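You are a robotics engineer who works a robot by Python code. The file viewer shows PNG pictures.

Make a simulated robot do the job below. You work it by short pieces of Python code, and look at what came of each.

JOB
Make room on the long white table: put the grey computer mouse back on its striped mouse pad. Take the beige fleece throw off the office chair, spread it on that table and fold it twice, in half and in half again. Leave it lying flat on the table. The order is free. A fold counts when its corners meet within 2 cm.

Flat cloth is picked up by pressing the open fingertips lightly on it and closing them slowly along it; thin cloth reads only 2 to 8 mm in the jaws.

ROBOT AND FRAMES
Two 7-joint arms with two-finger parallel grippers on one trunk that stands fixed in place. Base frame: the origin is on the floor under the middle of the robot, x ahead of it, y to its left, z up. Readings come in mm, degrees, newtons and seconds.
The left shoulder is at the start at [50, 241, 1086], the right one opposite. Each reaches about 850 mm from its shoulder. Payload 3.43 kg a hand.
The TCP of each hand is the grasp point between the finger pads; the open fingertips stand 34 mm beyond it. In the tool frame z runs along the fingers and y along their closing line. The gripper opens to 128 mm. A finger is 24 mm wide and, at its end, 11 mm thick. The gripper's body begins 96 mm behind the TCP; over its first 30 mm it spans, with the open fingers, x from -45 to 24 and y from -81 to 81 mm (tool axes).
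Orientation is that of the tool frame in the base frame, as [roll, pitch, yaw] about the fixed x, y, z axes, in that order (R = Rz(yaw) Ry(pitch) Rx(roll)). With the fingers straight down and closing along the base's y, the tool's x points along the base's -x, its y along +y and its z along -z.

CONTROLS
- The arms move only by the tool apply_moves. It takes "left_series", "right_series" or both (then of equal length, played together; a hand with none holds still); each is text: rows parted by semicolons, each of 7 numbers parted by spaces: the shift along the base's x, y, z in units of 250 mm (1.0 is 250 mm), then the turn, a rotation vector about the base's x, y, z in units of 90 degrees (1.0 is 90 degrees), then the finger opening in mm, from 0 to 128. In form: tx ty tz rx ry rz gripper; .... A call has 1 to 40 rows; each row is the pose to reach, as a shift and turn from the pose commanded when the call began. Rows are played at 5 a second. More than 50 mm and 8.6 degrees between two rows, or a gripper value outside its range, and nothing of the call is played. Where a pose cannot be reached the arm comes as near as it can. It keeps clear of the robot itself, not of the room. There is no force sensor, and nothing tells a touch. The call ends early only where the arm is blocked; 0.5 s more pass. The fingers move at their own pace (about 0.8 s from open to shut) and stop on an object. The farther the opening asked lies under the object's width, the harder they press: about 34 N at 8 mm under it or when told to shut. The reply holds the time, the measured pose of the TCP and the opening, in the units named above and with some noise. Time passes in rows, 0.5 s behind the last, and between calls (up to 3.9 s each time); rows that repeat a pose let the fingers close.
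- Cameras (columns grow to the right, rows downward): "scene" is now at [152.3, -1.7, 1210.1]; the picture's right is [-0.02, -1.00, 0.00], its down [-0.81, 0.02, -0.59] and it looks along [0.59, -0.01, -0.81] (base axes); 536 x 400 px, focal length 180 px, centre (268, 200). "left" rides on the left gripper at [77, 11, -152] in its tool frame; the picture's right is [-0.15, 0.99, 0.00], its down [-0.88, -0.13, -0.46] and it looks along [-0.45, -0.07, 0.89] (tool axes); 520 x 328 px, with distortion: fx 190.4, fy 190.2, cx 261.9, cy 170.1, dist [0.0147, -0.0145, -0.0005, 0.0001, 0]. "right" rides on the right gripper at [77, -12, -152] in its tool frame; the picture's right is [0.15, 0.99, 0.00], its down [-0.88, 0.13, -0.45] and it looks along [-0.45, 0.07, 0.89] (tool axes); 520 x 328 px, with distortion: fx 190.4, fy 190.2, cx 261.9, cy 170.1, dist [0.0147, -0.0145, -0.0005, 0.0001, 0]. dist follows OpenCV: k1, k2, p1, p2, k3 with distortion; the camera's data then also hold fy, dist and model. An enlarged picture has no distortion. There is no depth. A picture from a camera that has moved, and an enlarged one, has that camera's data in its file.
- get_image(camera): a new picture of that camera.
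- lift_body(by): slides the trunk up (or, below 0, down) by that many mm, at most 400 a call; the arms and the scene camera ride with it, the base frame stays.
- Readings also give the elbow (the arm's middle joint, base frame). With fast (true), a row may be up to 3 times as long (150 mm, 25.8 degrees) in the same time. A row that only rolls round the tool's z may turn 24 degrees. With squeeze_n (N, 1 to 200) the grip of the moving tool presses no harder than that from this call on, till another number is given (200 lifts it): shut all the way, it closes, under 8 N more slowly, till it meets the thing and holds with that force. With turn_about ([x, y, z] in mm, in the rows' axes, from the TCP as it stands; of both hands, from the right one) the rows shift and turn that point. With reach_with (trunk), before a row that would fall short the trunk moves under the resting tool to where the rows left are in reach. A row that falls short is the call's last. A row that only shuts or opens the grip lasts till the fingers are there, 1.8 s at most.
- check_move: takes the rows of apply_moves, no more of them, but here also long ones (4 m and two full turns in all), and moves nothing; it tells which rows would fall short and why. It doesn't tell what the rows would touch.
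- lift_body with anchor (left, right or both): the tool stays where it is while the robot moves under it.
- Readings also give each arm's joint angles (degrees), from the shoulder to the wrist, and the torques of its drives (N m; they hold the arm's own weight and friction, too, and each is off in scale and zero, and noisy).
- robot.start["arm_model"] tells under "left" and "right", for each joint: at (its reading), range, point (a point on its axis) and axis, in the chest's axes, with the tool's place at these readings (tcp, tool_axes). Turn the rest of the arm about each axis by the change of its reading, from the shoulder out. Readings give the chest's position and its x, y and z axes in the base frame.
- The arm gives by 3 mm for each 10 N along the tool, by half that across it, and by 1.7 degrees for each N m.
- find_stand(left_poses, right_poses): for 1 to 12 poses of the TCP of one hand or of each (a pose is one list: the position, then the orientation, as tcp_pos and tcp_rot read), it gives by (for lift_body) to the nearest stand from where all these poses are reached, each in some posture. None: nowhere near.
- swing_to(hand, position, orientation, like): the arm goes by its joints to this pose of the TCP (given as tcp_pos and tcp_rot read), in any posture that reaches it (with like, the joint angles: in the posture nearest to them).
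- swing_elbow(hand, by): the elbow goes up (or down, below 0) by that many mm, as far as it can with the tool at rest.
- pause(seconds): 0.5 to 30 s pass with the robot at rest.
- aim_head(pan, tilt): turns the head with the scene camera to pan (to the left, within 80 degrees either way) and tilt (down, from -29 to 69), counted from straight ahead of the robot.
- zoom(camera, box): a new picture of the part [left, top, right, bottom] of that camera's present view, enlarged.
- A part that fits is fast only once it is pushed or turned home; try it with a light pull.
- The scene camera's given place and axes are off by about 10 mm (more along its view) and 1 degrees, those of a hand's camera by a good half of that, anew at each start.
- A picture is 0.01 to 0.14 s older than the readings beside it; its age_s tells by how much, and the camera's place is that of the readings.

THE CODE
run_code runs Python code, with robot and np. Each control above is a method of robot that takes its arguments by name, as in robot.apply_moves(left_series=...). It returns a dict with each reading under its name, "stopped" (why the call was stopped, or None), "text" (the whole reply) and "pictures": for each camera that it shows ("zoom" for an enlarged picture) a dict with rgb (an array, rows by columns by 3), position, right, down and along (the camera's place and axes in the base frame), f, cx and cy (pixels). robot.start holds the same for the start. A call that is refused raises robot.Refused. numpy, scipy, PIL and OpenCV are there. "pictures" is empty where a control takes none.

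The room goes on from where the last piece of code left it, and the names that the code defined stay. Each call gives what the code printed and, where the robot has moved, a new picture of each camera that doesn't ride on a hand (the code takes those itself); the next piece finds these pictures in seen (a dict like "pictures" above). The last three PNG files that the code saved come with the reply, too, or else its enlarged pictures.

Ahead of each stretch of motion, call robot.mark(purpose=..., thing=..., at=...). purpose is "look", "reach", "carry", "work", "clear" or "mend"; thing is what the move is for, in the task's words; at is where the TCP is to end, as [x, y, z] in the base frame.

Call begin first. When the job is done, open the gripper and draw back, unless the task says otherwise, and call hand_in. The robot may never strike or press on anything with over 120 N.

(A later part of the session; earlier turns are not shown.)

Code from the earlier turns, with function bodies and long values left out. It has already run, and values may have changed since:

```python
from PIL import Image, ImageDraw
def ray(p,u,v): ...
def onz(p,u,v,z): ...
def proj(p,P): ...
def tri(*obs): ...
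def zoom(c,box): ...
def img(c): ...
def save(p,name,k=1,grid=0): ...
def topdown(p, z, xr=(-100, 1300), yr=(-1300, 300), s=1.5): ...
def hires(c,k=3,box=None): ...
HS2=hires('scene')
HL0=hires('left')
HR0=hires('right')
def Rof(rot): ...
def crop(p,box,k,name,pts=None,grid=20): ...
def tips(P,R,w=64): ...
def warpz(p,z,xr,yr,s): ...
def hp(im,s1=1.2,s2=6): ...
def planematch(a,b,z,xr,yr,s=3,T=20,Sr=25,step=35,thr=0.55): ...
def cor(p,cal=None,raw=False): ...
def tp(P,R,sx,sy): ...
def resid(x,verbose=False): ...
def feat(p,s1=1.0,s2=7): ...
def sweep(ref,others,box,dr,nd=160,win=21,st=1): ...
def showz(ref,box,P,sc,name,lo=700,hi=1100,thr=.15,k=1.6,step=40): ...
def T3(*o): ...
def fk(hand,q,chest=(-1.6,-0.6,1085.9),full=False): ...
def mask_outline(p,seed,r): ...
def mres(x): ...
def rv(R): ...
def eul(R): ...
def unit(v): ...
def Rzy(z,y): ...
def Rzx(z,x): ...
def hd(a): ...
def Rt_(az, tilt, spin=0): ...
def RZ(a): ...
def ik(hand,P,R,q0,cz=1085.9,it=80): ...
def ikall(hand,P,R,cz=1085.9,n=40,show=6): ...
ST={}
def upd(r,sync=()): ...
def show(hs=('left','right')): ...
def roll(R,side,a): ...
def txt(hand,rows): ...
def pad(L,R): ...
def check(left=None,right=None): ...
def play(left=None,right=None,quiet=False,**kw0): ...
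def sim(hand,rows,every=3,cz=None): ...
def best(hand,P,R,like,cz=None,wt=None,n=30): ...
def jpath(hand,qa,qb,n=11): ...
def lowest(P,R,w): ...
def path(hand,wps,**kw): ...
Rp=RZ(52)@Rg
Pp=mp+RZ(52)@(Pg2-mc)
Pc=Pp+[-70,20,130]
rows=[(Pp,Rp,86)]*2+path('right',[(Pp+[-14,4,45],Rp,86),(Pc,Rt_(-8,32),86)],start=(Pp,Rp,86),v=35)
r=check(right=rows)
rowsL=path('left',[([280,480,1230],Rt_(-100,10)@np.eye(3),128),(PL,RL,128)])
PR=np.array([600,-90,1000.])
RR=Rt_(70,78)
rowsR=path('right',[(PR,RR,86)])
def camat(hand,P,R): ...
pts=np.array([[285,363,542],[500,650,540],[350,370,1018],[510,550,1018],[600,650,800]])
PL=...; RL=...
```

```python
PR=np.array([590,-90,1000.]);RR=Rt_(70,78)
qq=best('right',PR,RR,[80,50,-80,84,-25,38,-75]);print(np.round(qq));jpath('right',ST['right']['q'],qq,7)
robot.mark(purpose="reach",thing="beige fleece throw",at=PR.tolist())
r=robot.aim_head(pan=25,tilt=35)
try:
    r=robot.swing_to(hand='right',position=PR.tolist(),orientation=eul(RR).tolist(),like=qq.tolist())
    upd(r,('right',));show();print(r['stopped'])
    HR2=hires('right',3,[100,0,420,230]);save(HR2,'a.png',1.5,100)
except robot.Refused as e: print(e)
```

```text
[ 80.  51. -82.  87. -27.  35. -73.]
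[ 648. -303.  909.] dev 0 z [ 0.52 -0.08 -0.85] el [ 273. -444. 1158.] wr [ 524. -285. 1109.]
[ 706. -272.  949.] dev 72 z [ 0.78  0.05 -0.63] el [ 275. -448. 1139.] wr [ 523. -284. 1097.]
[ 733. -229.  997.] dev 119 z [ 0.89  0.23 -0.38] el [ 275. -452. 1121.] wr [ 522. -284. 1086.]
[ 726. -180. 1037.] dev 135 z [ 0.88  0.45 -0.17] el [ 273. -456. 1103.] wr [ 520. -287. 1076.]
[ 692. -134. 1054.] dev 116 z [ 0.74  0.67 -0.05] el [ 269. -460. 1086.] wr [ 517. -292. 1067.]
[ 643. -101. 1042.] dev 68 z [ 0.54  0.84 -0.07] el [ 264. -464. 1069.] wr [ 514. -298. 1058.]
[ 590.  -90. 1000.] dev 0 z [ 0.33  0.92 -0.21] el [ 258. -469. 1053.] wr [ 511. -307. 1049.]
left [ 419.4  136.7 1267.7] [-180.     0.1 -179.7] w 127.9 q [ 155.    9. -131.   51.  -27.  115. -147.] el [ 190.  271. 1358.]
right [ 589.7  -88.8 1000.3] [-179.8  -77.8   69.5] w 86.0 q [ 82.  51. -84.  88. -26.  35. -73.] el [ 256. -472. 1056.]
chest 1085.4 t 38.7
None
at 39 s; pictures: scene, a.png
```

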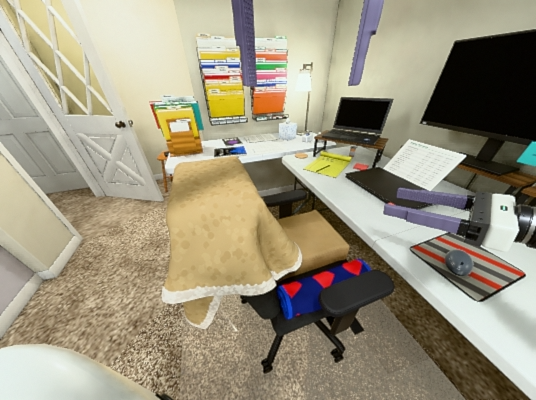

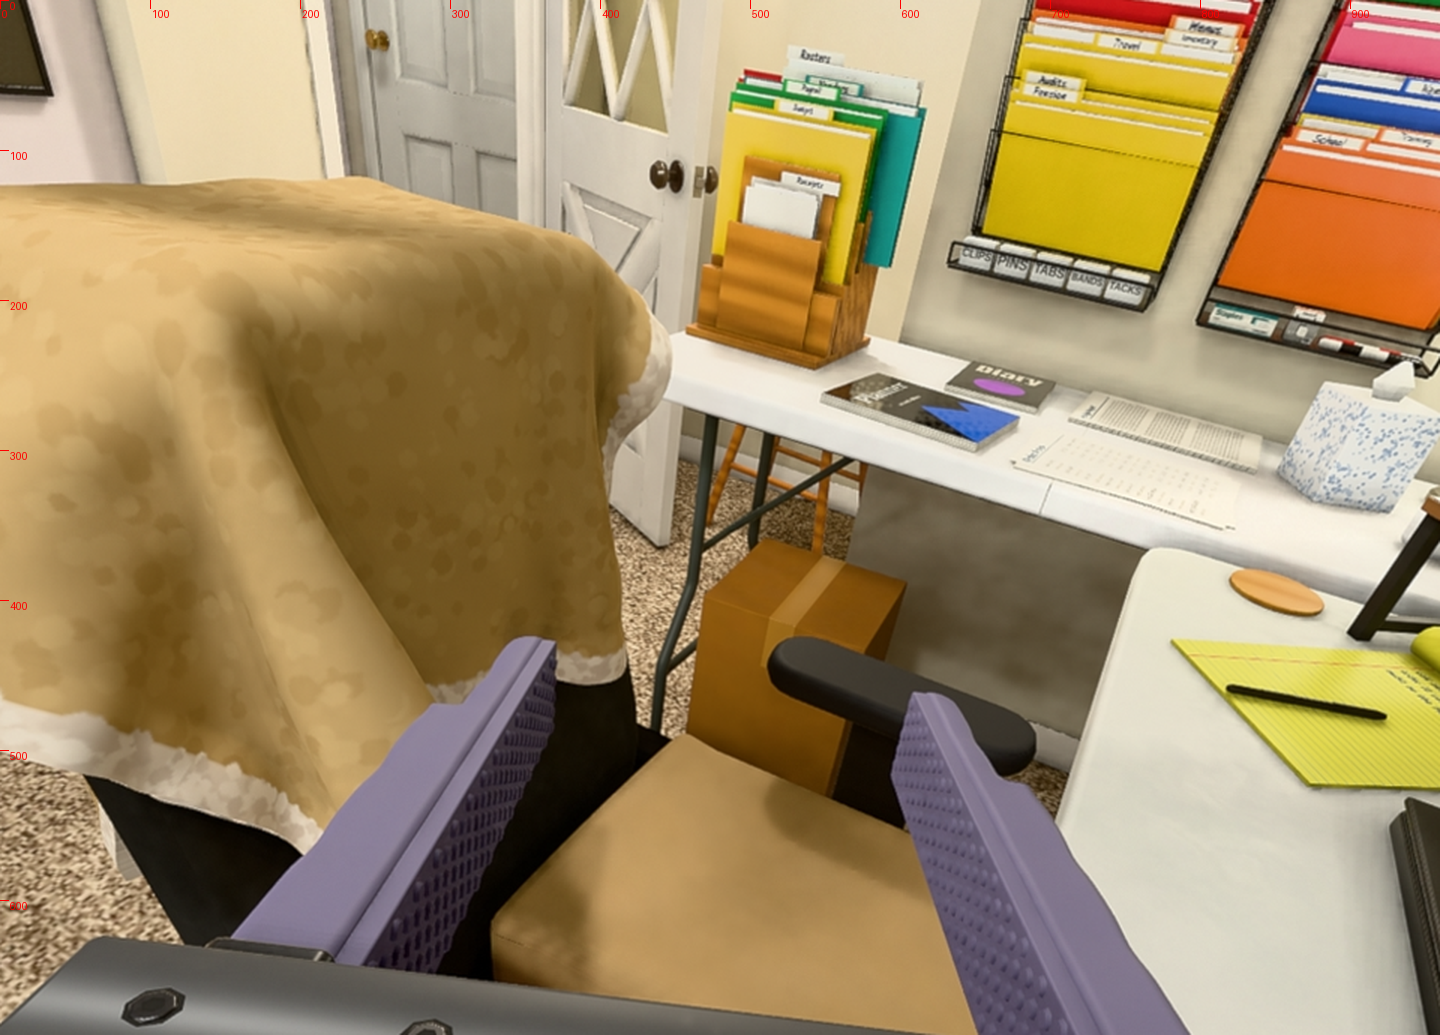

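```python
print('C',T3((HR2,415,450),(HR0,1203,618)))
Z11=zoom('right',[200,125,270,170]);Z11['cam']='right';save(Z11,'a.png',2,50)
HS4=hires('scene',5,[150,150,320,340]);save(HS4,'b.png',1,100)
box=(0,110,460,600)
P,sc=sweep(HR2,[HR0,HS4,HS2],box,(250,900),nd=220,win=21)
showz(HR2,box,P,sc,'c.png',lo=600,hi=1050,thr=.1,k=1.7,step=36)
```

```text
C (array([686.55, 372.52, 707.46]), [2.0, 2.0])
at 39 s; pictures: a.png, b.png, c.png
```

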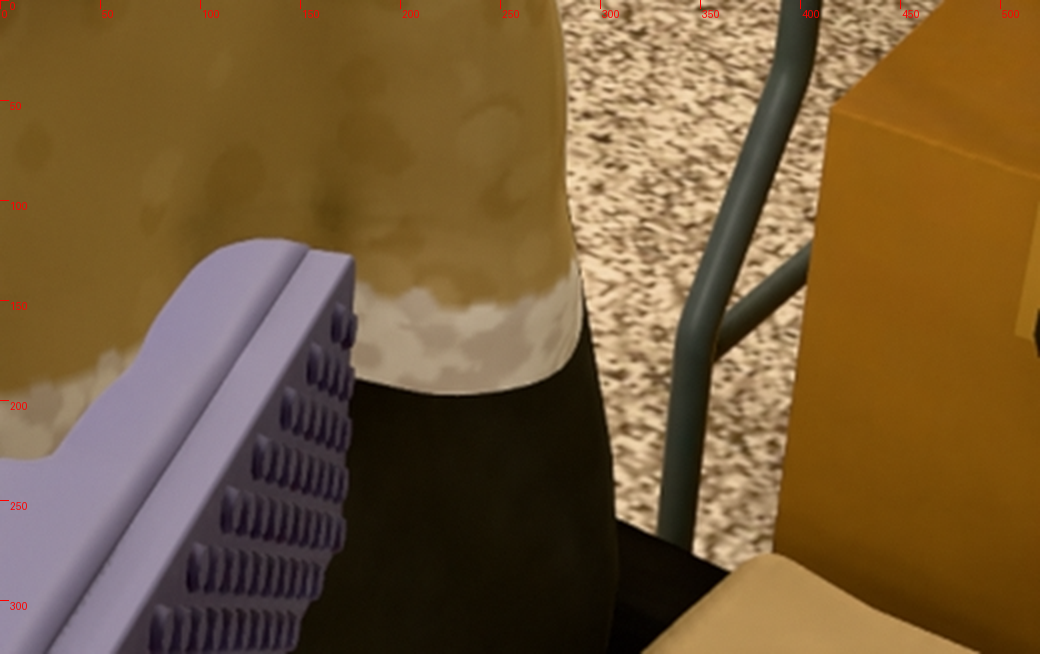

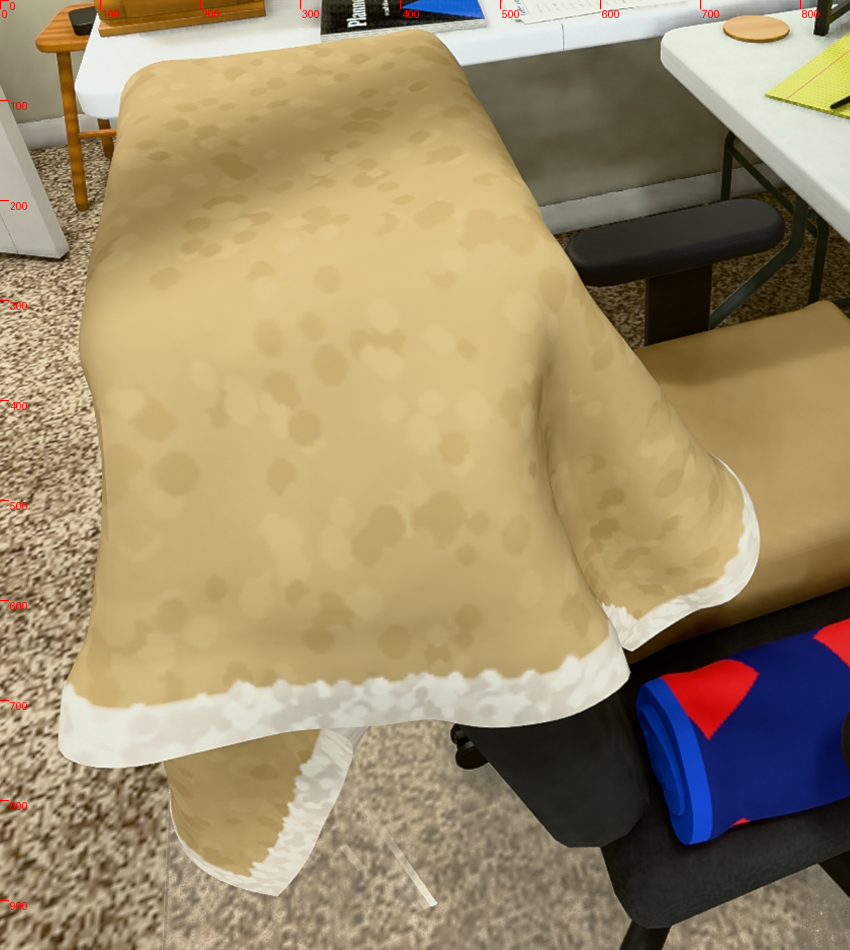

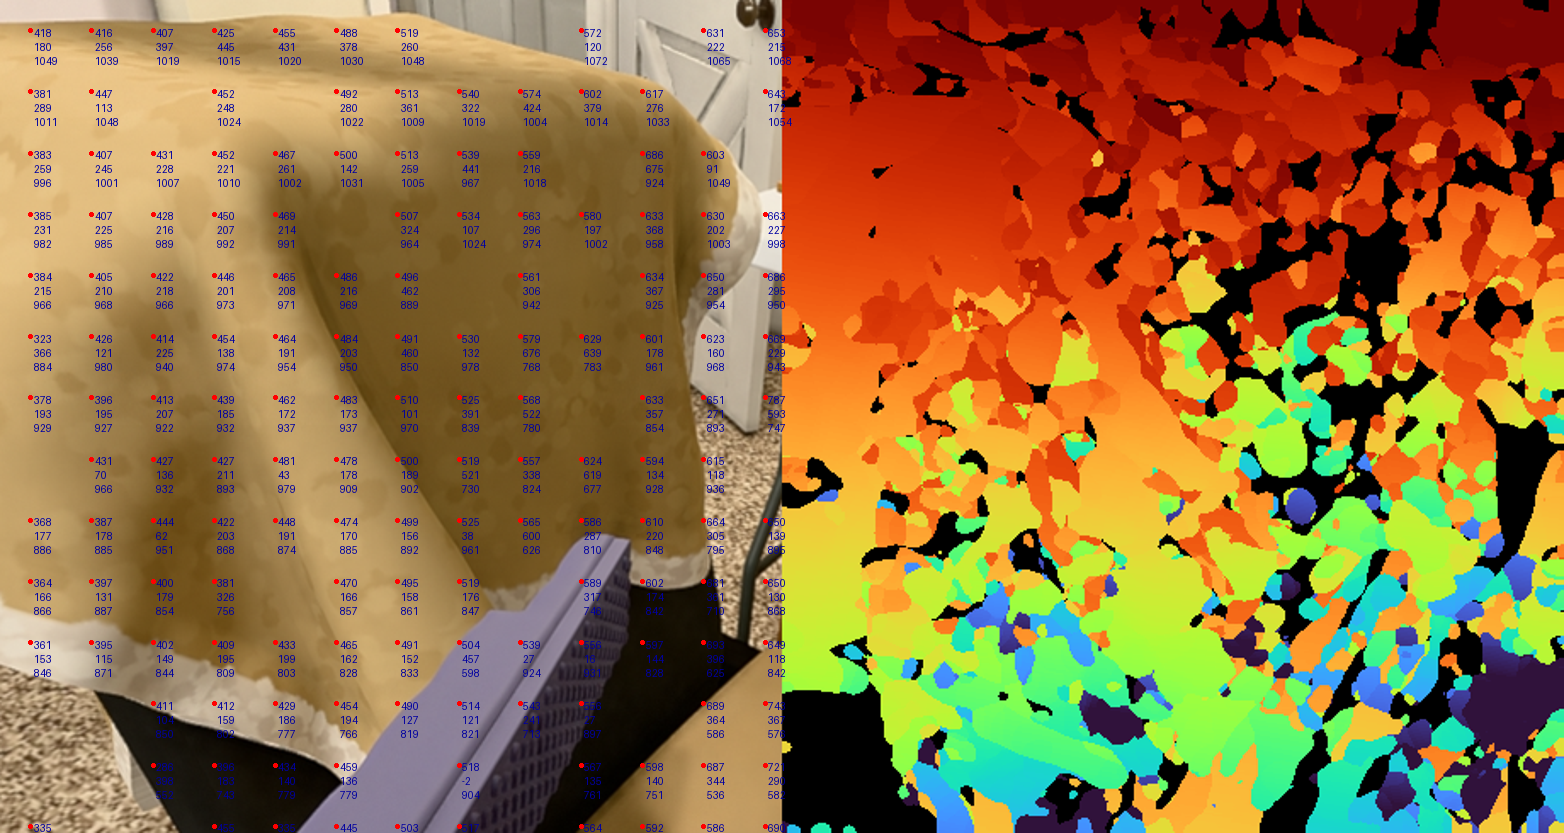

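```python
Z12=zoom('scene',[255,245,315,300]);Z12['cam']='scene';save(Z12,'a.png',2,50)
crop(HR0,(1060,380,1260,580),4.5,'b.png')
crop(HS2,(900,720,1080,900),5,'c.png')
print(T3((HS4,632,652),(HR0,1125,449)))
```

```text
(array([472.24, 185.14, 677.94]), [1.3, 1.3])
at 39 s; pictures: a.png, b.png, c.png
```

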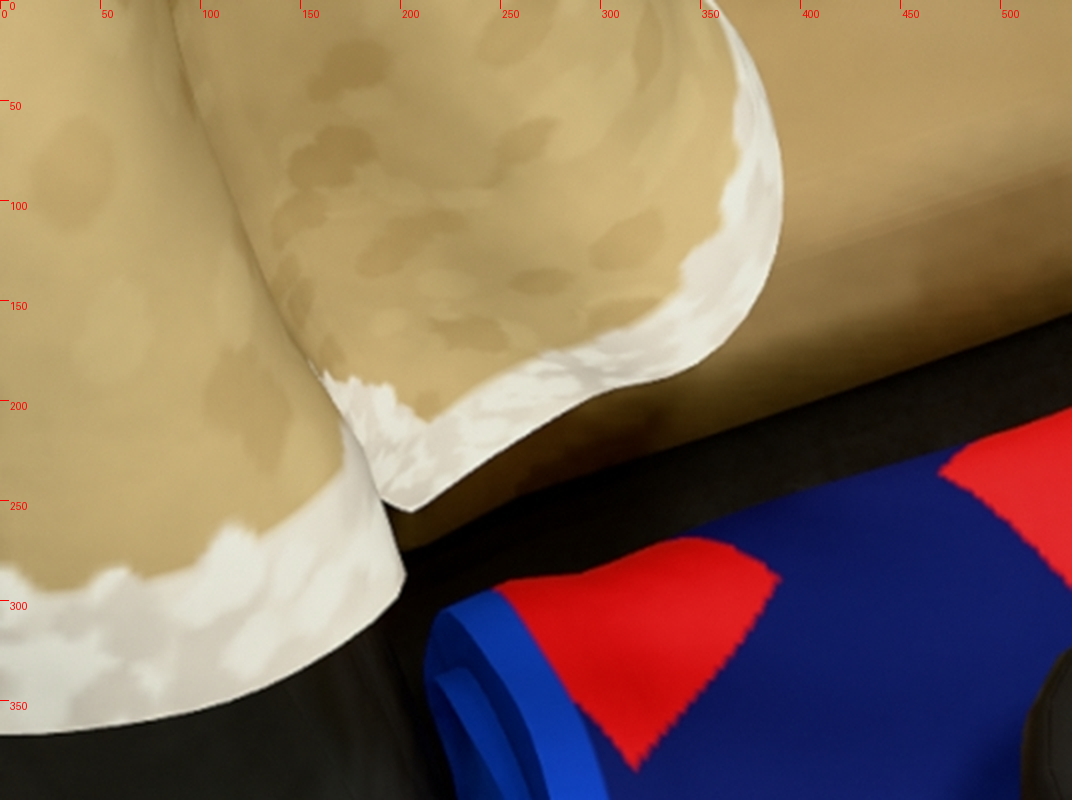

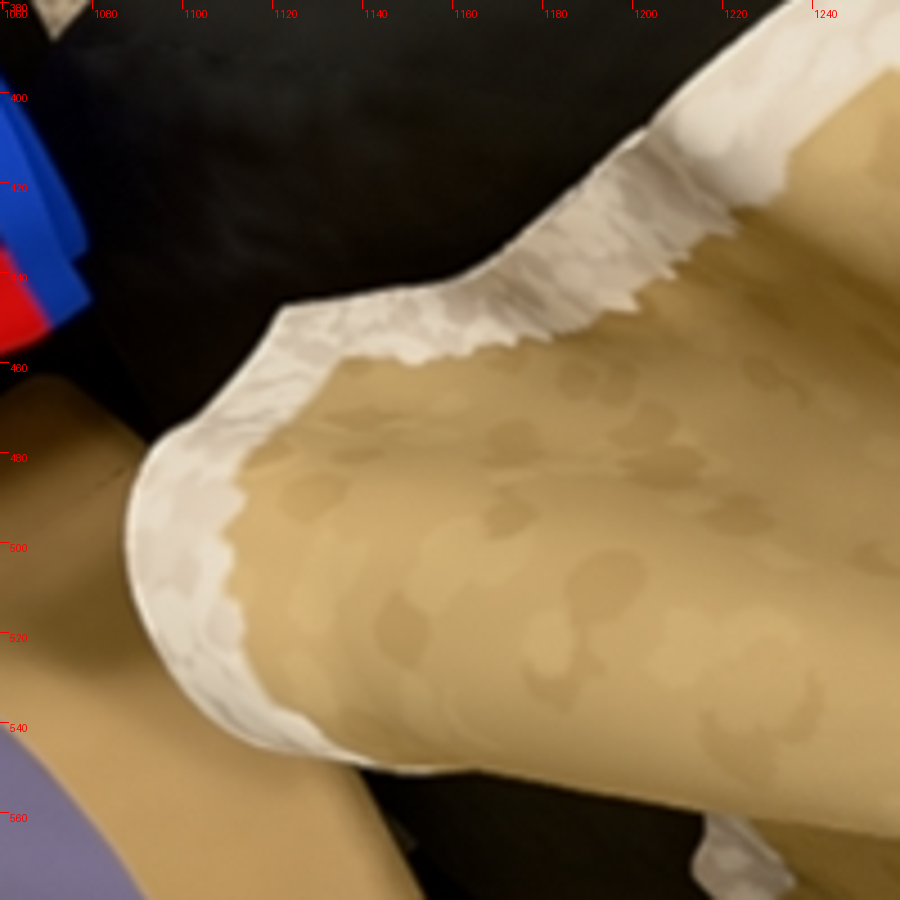

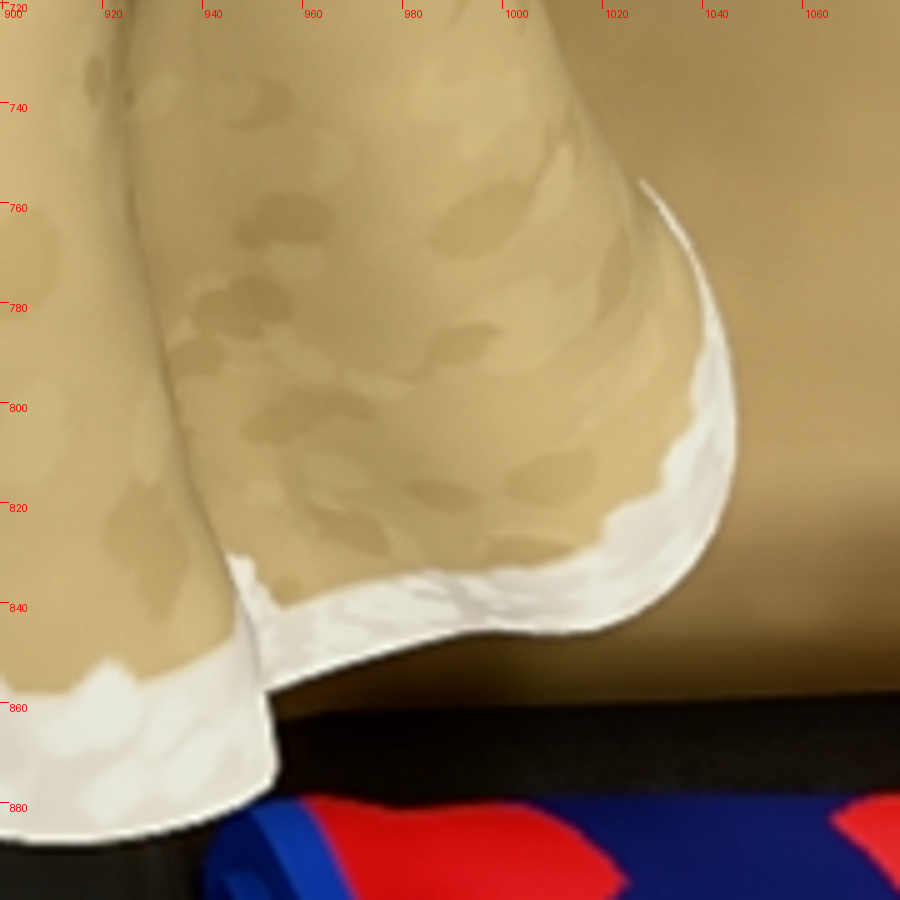

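```python
f=lambda x,y:(1060+x/4.5-.5,380+y/4.5-.5)
for n,(a,b) in dict(B=((206,256),(283,308)),inner=((215,211),(343,357)),spot1=((312,156),(265,458)),spot2=((314,118),(313,495)),spot3=((271,141),(360,455)),spot4=((234,166),(357,420)),spot5=((174,78),(662,468)),spot6=((165,130),(640,420)),spot7=((260,73),(512,515))).items():
    print(n,T3((Z12,*a),(HR0,*f(*b))))
# edge curves by epipolar crossing
def curve3(pa,ca,pb,cb):
    A=cor(pa);B=cor(pb);cb=np.array(cb,float)
    dense=np.concatenate([np.linspace(cb[i],cb[i+1],30) for i in range(len(cb)-1)])
    for u,v in ca:
        o=[tri((A,u,v),(B,*w)) for w in dense];e=np.array([x[1][0] for x in o]);idx=[i for i in range(len(e)) if e[i]<0.8 and e[i]==e[max(0,i-8):i+9].min()]
        print((u,v),[np.round(o[i][0]).tolist() for i in idx])
curve3(Z12,[(230,240),(260,220),(300,196),(340,187),(375,160),(390,110)],HR0,[f(*p) for p in[(283,308),(245,370),(195,418),(150,450),(128,520),(140,600),(185,690),(260,745),(370,770)]])
print('backrest edge');
print('roll heart tip',T3((HS4,710,738),(HR0,1018,470)), 'roll end',T3((HS4,690,843),(HR0,1046,383)))
HR2b=hires('right',3,[60,100,260,230]);save(HR2b,'a.png',2,50)
```

```text
B (array([474.18, 185.83, 673.16]), [0.4, 0.4])
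inner (array([473.96, 181.54, 712.14]), [0.3, 0.3])
spot1 (array([489.89, 143.68, 754.92]), [0.1, 0.1])
spot2 (array([490.15, 143.97, 778.76]), [1.0, 1.0])
spot3 (array([482.19, 159.78, 765.35]), [0.2, 0.2])
spot4 (array([483.45, 176.64, 735.34]), [0.6, 0.6])
spot5 (array([458.39, 193.49, 815.64]), [0.5, 0.5])
spot6 (array([450.48, 194.56, 797.59]), [3.0, 3.0])
spot7 (array([473.52, 162.9 , 817.97]), [0.3, 0.3])
(230, 240) [[480.0, 176.0, 685.0], [480.0, 177.0, 684.0]]
(260, 220) [[486.0, 164.0, 700.0], [487.0, 165.0, 699.0]]
(300, 196) [[501.0, 151.0, 706.0], [502.0, 151.0, 705.0]]
(340, 187) [[497.0, 132.0, 731.0], [497.0, 132.0, 730.0]]
(375, 160) [[505.0, 120.0, 747.0]]
(390, 110) [[523.0, 120.0, 760.0]]
backrest edge
roll heart tip (array([573.54, 153.62, 460.92]), [24.1, 24.1]) roll end (array([431.57, 122.4 , 545.99]), [0.3, 0.3])
at 39 s; pictures: a.png
```

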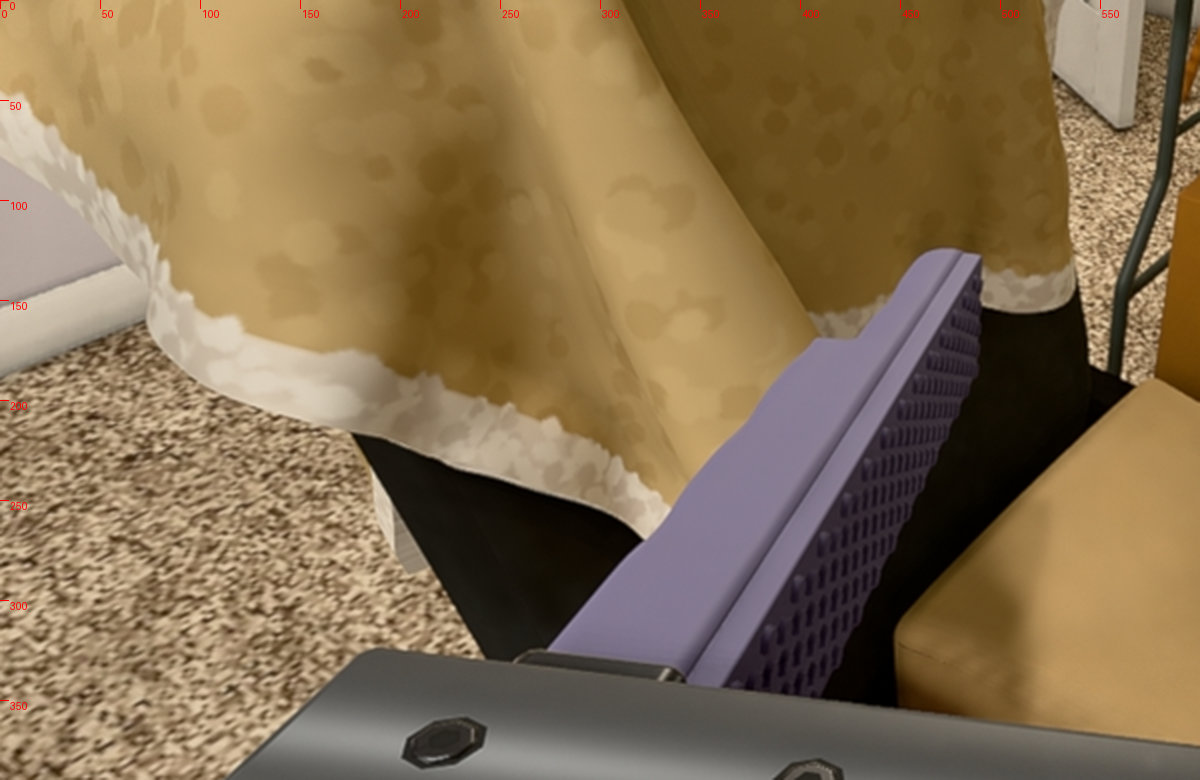

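```python
def bright(p,g=0.45):
    q=dict(p);q['rgb']=((p['rgb']/255.)**g*255).astype(np.uint8);return q
HS5=hires('scene',5,[220,240,410,360])
crop(bright(HS5),(0,0,950,600),1.5,'a.png',grid=50)
crop(bright(HR0),(800,330,1320,640),2.8,'b.png',grid=50)
crop(bright(HL0),(560,230,960,540),3,'c.png',grid=50)
```

```text
at 39 s; pictures: a.png, b.png, c.png
```

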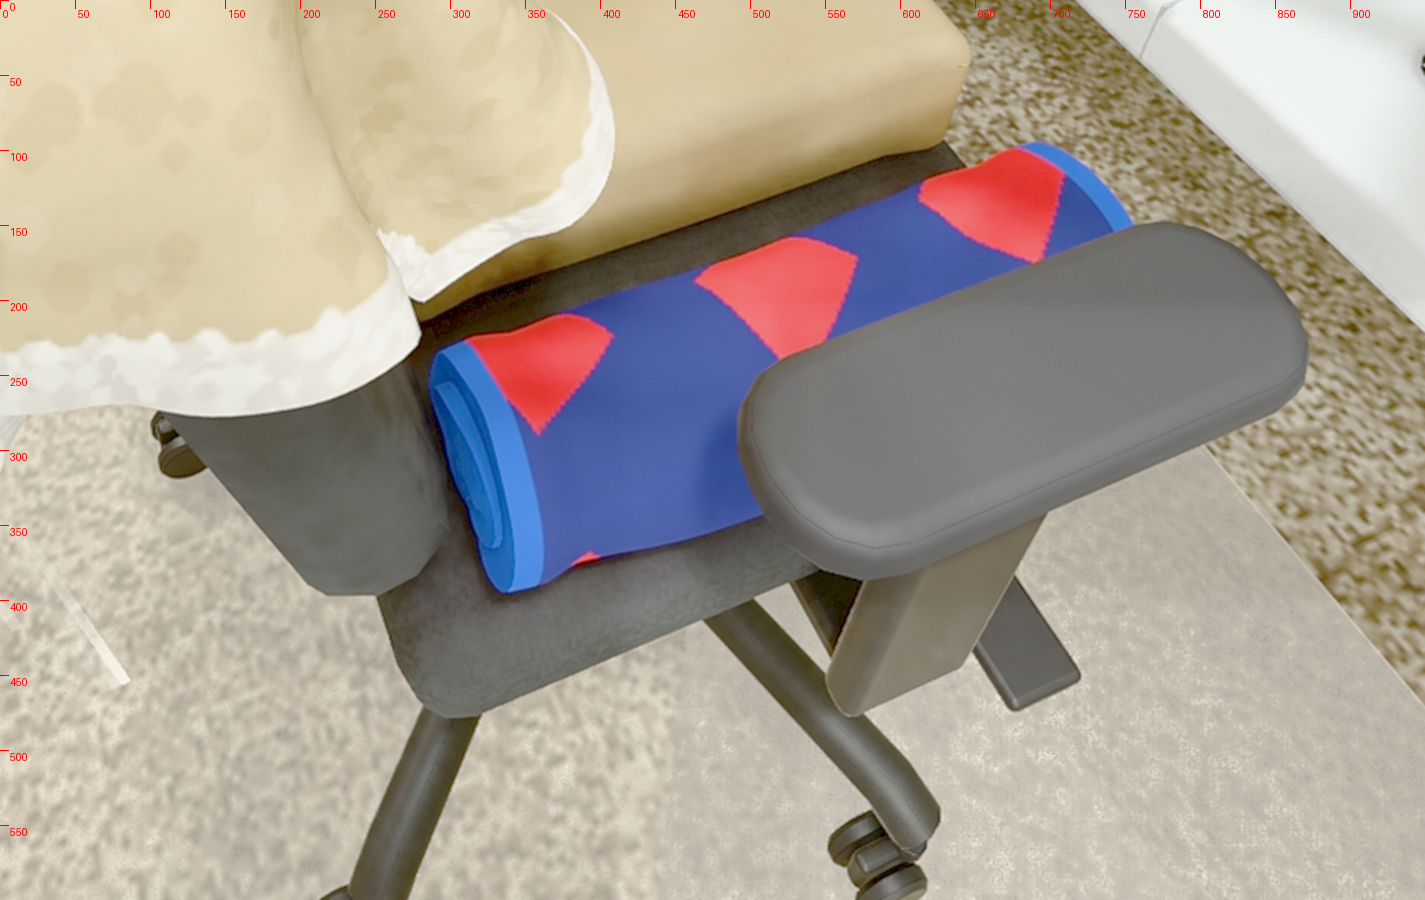

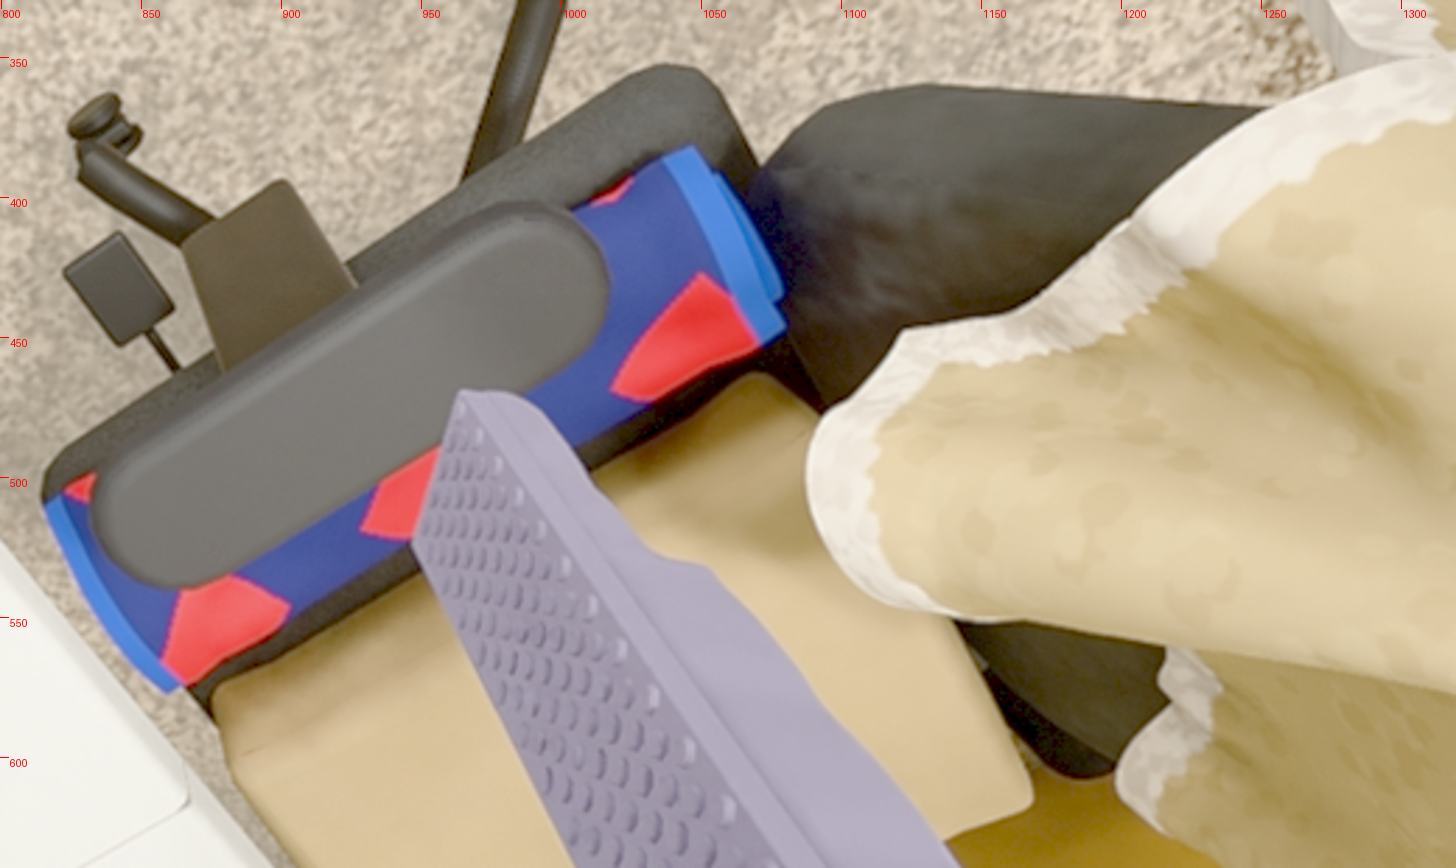

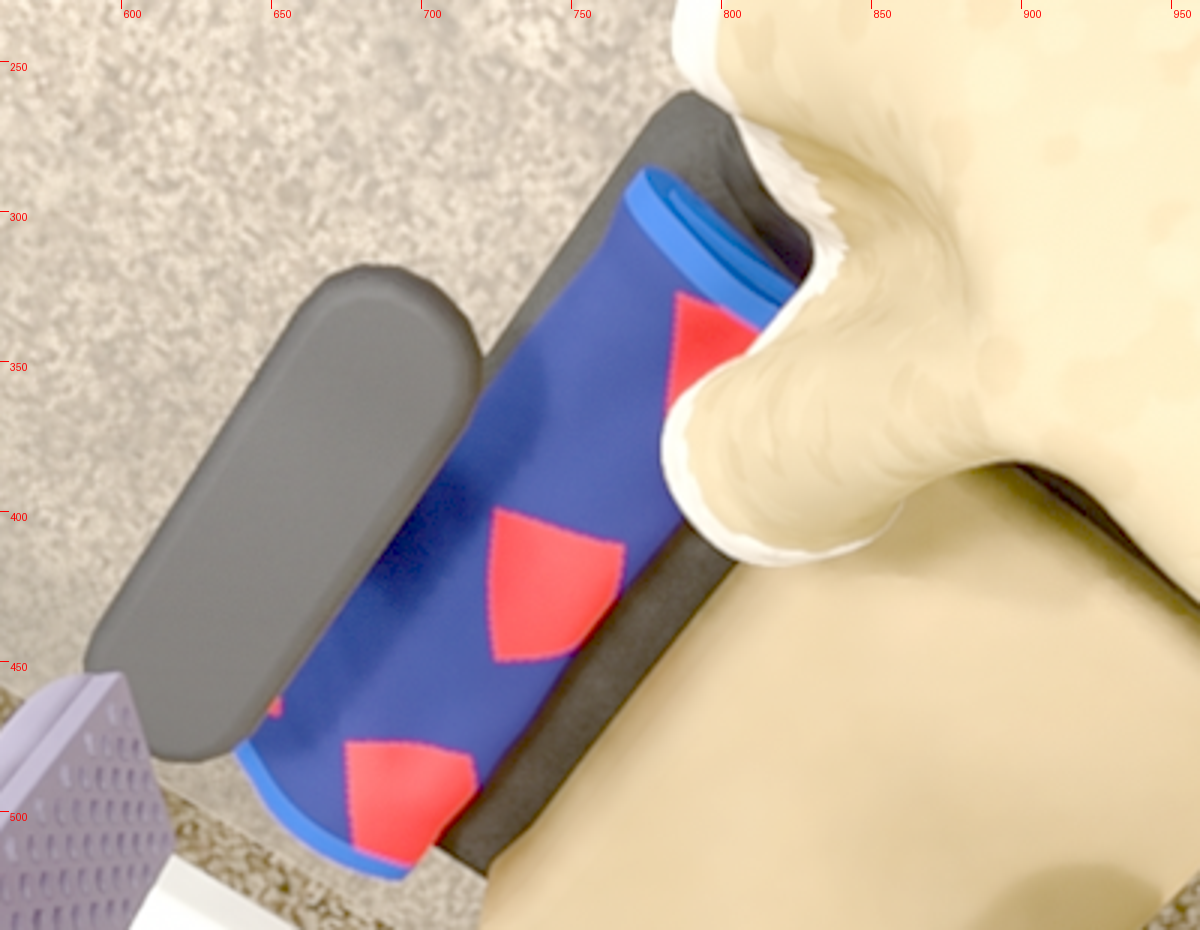

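```python
g5=lambda pts:[(x/1.5,y/1.5) for x,y in pts]; gr=lambda pts:[(800+x/2.8,330+y/2.8) for x,y in pts]; gl=lambda pts:[(560+x/3,230+y/3) for x,y in pts]; g2=lambda pts:[(x/2,y/2) for x,y in pts]
arm={'S':(HS5,g5([(740,420),(765,372),(1140,225),(1180,222),(1250,255),(1305,325),(1305,375),(1275,410),(900,577),(850,577),(790,545),(748,490),(740,420)])),
'R':(HR0,gr([(92,500),(115,450),(480,205),(540,200),(595,240),(608,300),(570,360),(200,588),(150,583),(105,550),(92,500)])),
'L':(HL0,gl([(85,665),(95,625),(300,300),(370,265),(440,285),(482,360),(465,430),(240,750),(190,762),(140,745),(85,665)]))}
back={'S':(HS5,g5([(165,412),(305,580),(325,595),(378,595),(420,572),(447,535),(440,430),(415,360)])),
'R':(HR0,gr([(1265,108),(930,85),(830,105),(765,165),(780,300),(825,410)])),
'2':(HR2b,g2([(355,435),(485,660)]))}
col={'S':(255,0,0),'R':(0,160,0),'L':(0,0,255),'2':(255,0,255)}
ims=[]
for z in(620,660,700,740):
    im=Image.new('RGB',(600,600),'white');d=ImageDraw.Draw(im);f2=lambda P:((400-P[1]),(750-P[0]))
    for t in range(-200,800,100):
        d.line([f2((t,400)),f2((t,-200))],fill=(220,220,220));d.line([f2((750,t)),f2((150,t))],fill=(220,220,220));d.text(f2((t,400)),str(t),fill=0);d.text(f2((750,t)),str(t),fill=0)
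    for D in(arm,back):
        for k_,(p,pts) in D.items(): d.line([f2(onz(cor(p),u,v,z)) for u,v in pts],fill=col[k_],width=2)
    x,y=f2((474,186));d.ellipse([x-4,y-4,x+4,y+4],fill=0);d.text((280,580),'z=%d'%z,fill=0)
    ims.append(np.array(im))
Image.fromarray(np.vstack([np.hstack(ims[:2]),np.hstack(ims[2:])])).save('a.png')
```

```text
at 39 s; pictures: a.png
```

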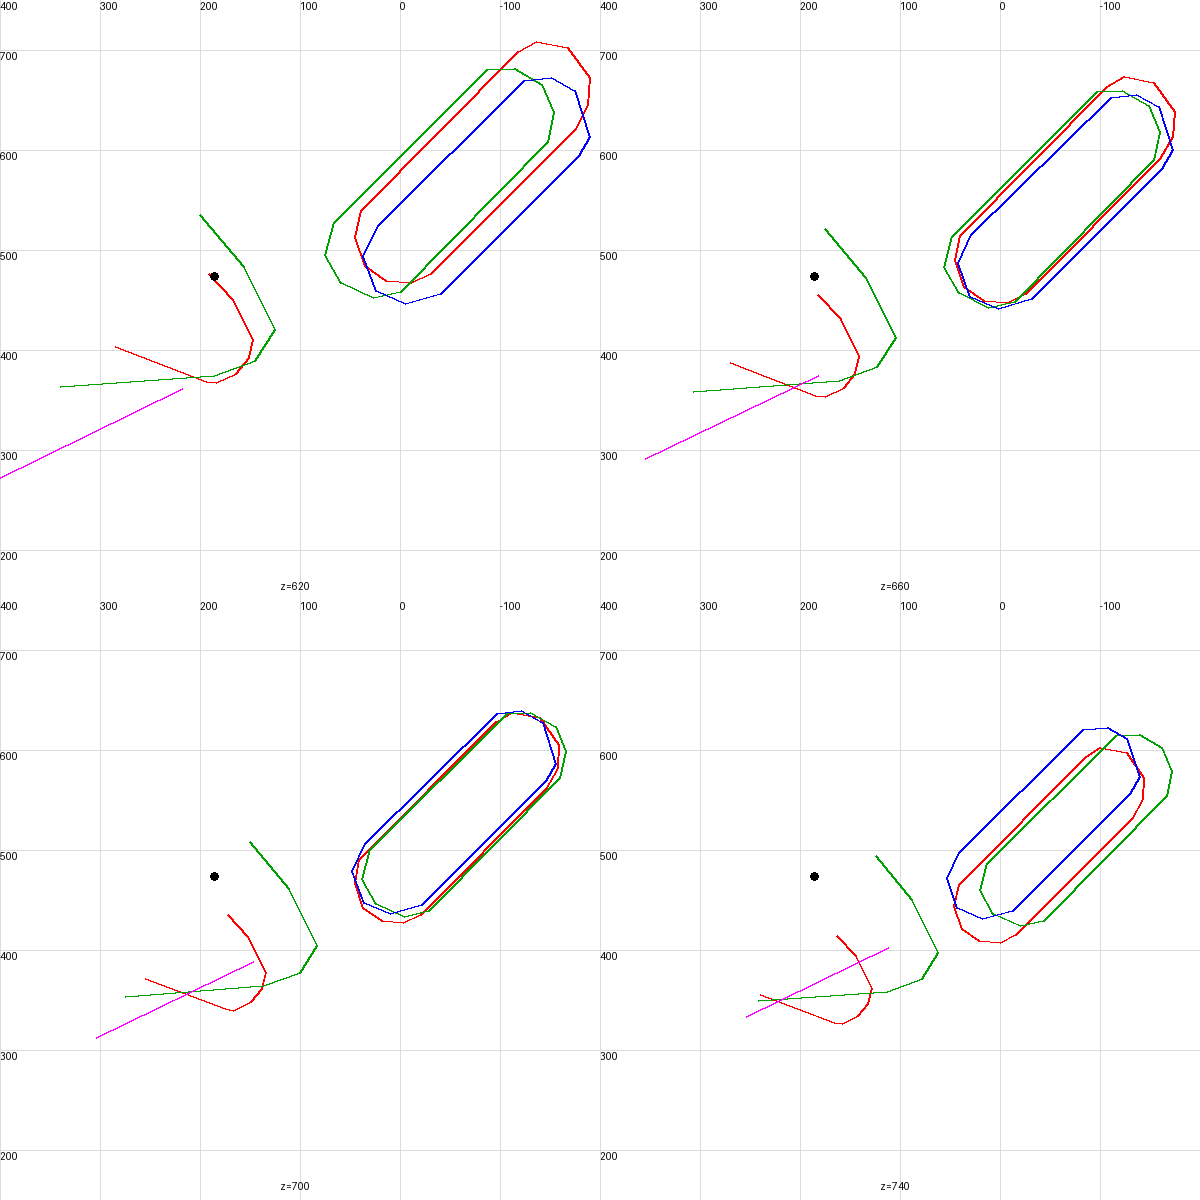

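```python
RB=Rt_(106,65);tipB=np.array([482,177,703.]);PB=tipB-34*RB[:,2]
Ppre=PB-hd(106)*110+[0,0,22]
rowsR=path('right',[(Ppre+[20,-45,95],Rt_(95,67),70),(Ppre,RB,52)],v=36);sim('right',rowsR+path('right',[(PB,RB,52)],start=rowsR[-1]))
check(right=rowsR+path('right',[(PB,RB,52)],start=rowsR[-1]))
for spin in(180,0):
    print('spin',spin)
    for P,az in(((600,330,1300),0),((450,-150,1080),-60)):
        print(P,az);ikall('left',np.array(P,float),Rt_(az,90,spin),ST['cz'],n=50)
```

```text
0 [585. -81. 986.] [ 80.  49. -84.  87. -26.  36. -75.] 0.0 0.0 [ 262. -464. 1051.]
3 [557. -34. 896.] [ 75.  39. -86.  76. -28.  48. -85.] 0.0 0.0 [ 293. -422. 1021.]
6 [534.  11. 805.] [ 70.  25. -89.  59. -30.  59. -95.] 0.0 0.0 [ 321. -353.  986.]
9 [521.  42. 739.] [  65.   11.  -90.   37.  -31.   70. -106.] 0.0 0.0 [ 328. -280.  956.]
12 [500. 115. 724.] [  63.    3.  -91.   35.  -32.   63. -104.] 0.0 0.0 [ 325. -236.  945.]
14 [490. 147. 717.] [  62.   -2.  -91.   32.  -32.   62. -104.] 0.0 0.0 [ 322. -210.  941.]
check 15 : every row is in reach
spin 180
(600, 330, 1300) 0
   53 [117.  66. -82. 108.  45. -54.  55.] elbow [ 177.  515. 1155.]
   48 [ 84.  55. -37. 108.  39. -67.  39.] elbow [ 235.  489. 1080.]
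   30 [ 137.   65. -106.  108. -134.   48. -117.] elbow [ 153.  514. 1190.]
   30 [-30. 117.  58. 108.  46. -43.  69.] elbow [ 137.  508. 1216.]
   27 [ 70.  17.   4. 108.  17. -88.   2.] elbow [ 333.  332. 1001.]
   20 [ -12.  127.   33.  108. -136.   34.  -96.] elbow [ 107.  483. 1271.]
(450, -150, 1080) -60
   48 [ 91.  25. -92. 120.  -2. -35.  93.] elbow [ 337.  355. 1088.]
   41 [ 60.  18. -62. 120.  21. -40.  43.] elbow [313. 322. 944.]
   12 [ 131.   10. -131.  120.  152.   48.  -24.] elbow [ 291.  279. 1276.]
   5 [  27.  -15.  -30.  120. -150.   63.  167.] elbow [197. 149. 829.]
   1 [  39.    2.  -41.  120. -150.   53. -171.] elbow [255. 236. 853.]
   0 [ 22. -23. -26. 120.  29. -68. -22.] elbow [173. 112. 832.]
spin 0
(600, 330, 1300) 0
   48 [ 122.   66.  -87.  108.   45.  -53. -123.] elbow [ 172.  515. 1162.]
   33 [  87.   58.  -42.  108.   40.  -66. -139.] elbow [ 226.  496. 1091.]
   30 [ 138.   65. -107.  108. -134.   48.   63.] elbow [ 152.  514. 1192.]
   29 [ -37.  116.   67.  108.   46.  -46. -114.] elbow [ 146.  512. 1202.]
   26 [  94.   61.  -53.  108. -138.   62.   46.] elbow [ 210.  505. 1110.]
   19 [ -11.  128.   30.  108. -137.   32.   87.] elbow [ 103.  478. 1278.]
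(450, -150, 1080) -60
   48 [ 89.  25. -90. 120.  -1. -35. -90.] elbow [ 337.  355. 1079.]
   39 [  63.   20.  -64.  120.   20.  -39. -133.] elbow [317. 328. 956.]
   30 [ 116.   19. -117.  120.  -21.  -40.  -47.] elbow [ 321.  326. 1208.]
   15 [  35.   -3.  -37.  120. -149.   56.    1.] elbow [237. 210. 841.]
   6 [ 117.   19. -117.  120.  158.   41.  134.] elbow [ 319.  324. 1212.]
   3 [ 24. -20. -28. 120.  29. -66. 162.] elbow [183. 127. 829.]
at 39 s; pictures: scene
```

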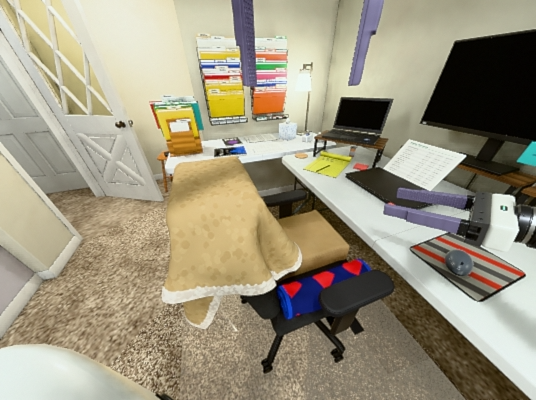

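```python
robot.mark(purpose="reach",thing="beige fleece throw (near front corner)",at=PB.round().tolist())
play(right=rowsR)
R5=zoom('right',[180,80,360,215]);R5['cam']='right'
Z13=zoom('scene',[250,240,350,315]);Z13['cam']='scene'
def fingers(P,R,w):
    o=[]
    for sy in(-1,1):
        o.append([P+R@np.array([sx*12,sy*w/2,zz]) for sx,zz in((-1,-40),(-1,34),(1,34),(1,-40))])
    return o
def overlay(p,name,polys=(),pts=(),k=2,grid=50):
    save(p,name,k,grid);im=Image.open(name);d=ImageDraw.Draw(im);q=cor(p)
    for pl in polys: d.line([tuple((proj(q,x)+.5)*k) for x in pl],fill=(0,255,0),width=1)
    for x in pts:
        u,v=(proj(q,x)+.5)*k;d.ellipse([u-4,v-4,u+4,v+4],outline=(255,0,255))
    im.save(name)
cp=[(474.2,185.8,673.2),(474,181.5,712),(486,164,700),(501,151,706),(497,132,731),(505,120,747),(523,120,760)]
overlay(R5,'a.png',fingers(PB,RB,52),cp);overlay(Z13,'b.png',fingers(PB,RB,52),cp)
```

```text
right [520.4  40.1 738.7] [179.8 -65.3 106.5] w 51.6 q [  64.   11.  -88.   38.  -33.   70. -106.] el [ 328. -284.  952.]
chest 1085.4 t 41.1
at 41 s; pictures: scene, a.png, b.png
```

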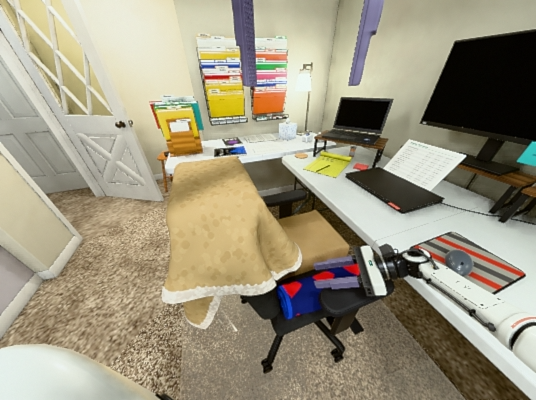

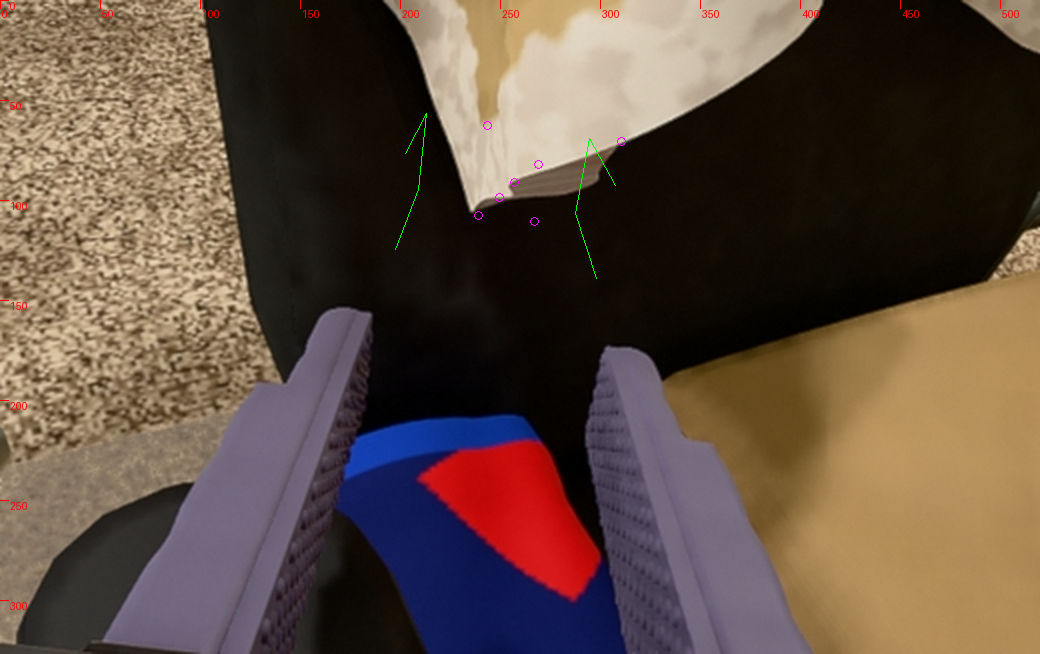

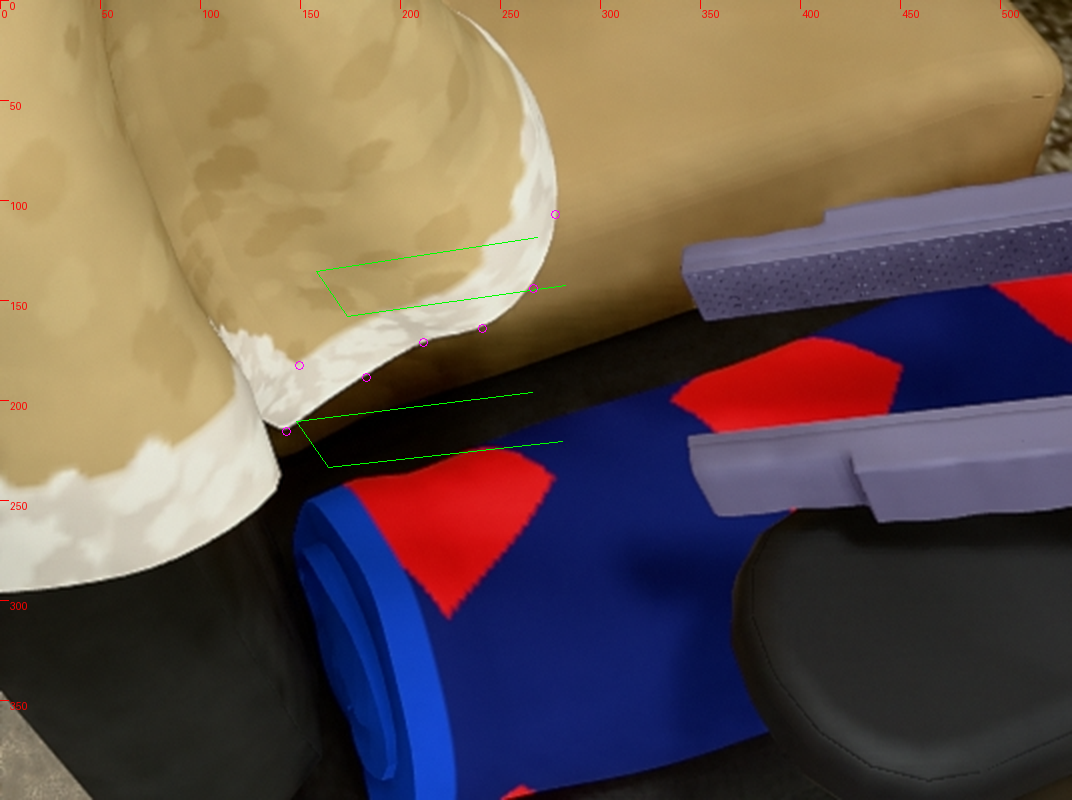

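```python
PB2=PB+hd(16)*3+[0,0,1]
rows=path('right',[(PB2-hd(106)*60+hd(16)*4+[0,0,3],RB,56),(PB2,RB,56)],v=22)
play(right=rows)
R6=zoom('right',[180,80,360,215]);R6['cam']='right';save(R6,'a.png',1.5)
play(right=[(PB2,RB,0)]*2)
R7=zoom('right',[180,80,360,215]);R7['cam']='right';save(R7,'b.png',1.5)
Z13=zoom('scene',[250,240,350,315]);save(Z13,'c.png',1.5)
```

```text
right [492.3 147.2 718.1] [179.8 -65.2 106.5] w 55.4 q [  62.   -3.  -88.   30.  -35.   63. -104.] el [ 320. -207.  938.]
chest 1085.3 t 42.9
right [492.4 147.  718. ] [179.9 -65.2 106.4] w 7.8 q [  62.   -3.  -88.   31.  -35.   63. -104.] el [ 320. -207.  938.]
chest 1085.3 t 44.2
at 44 s; pictures: scene, a.png, b.png, c.png
```

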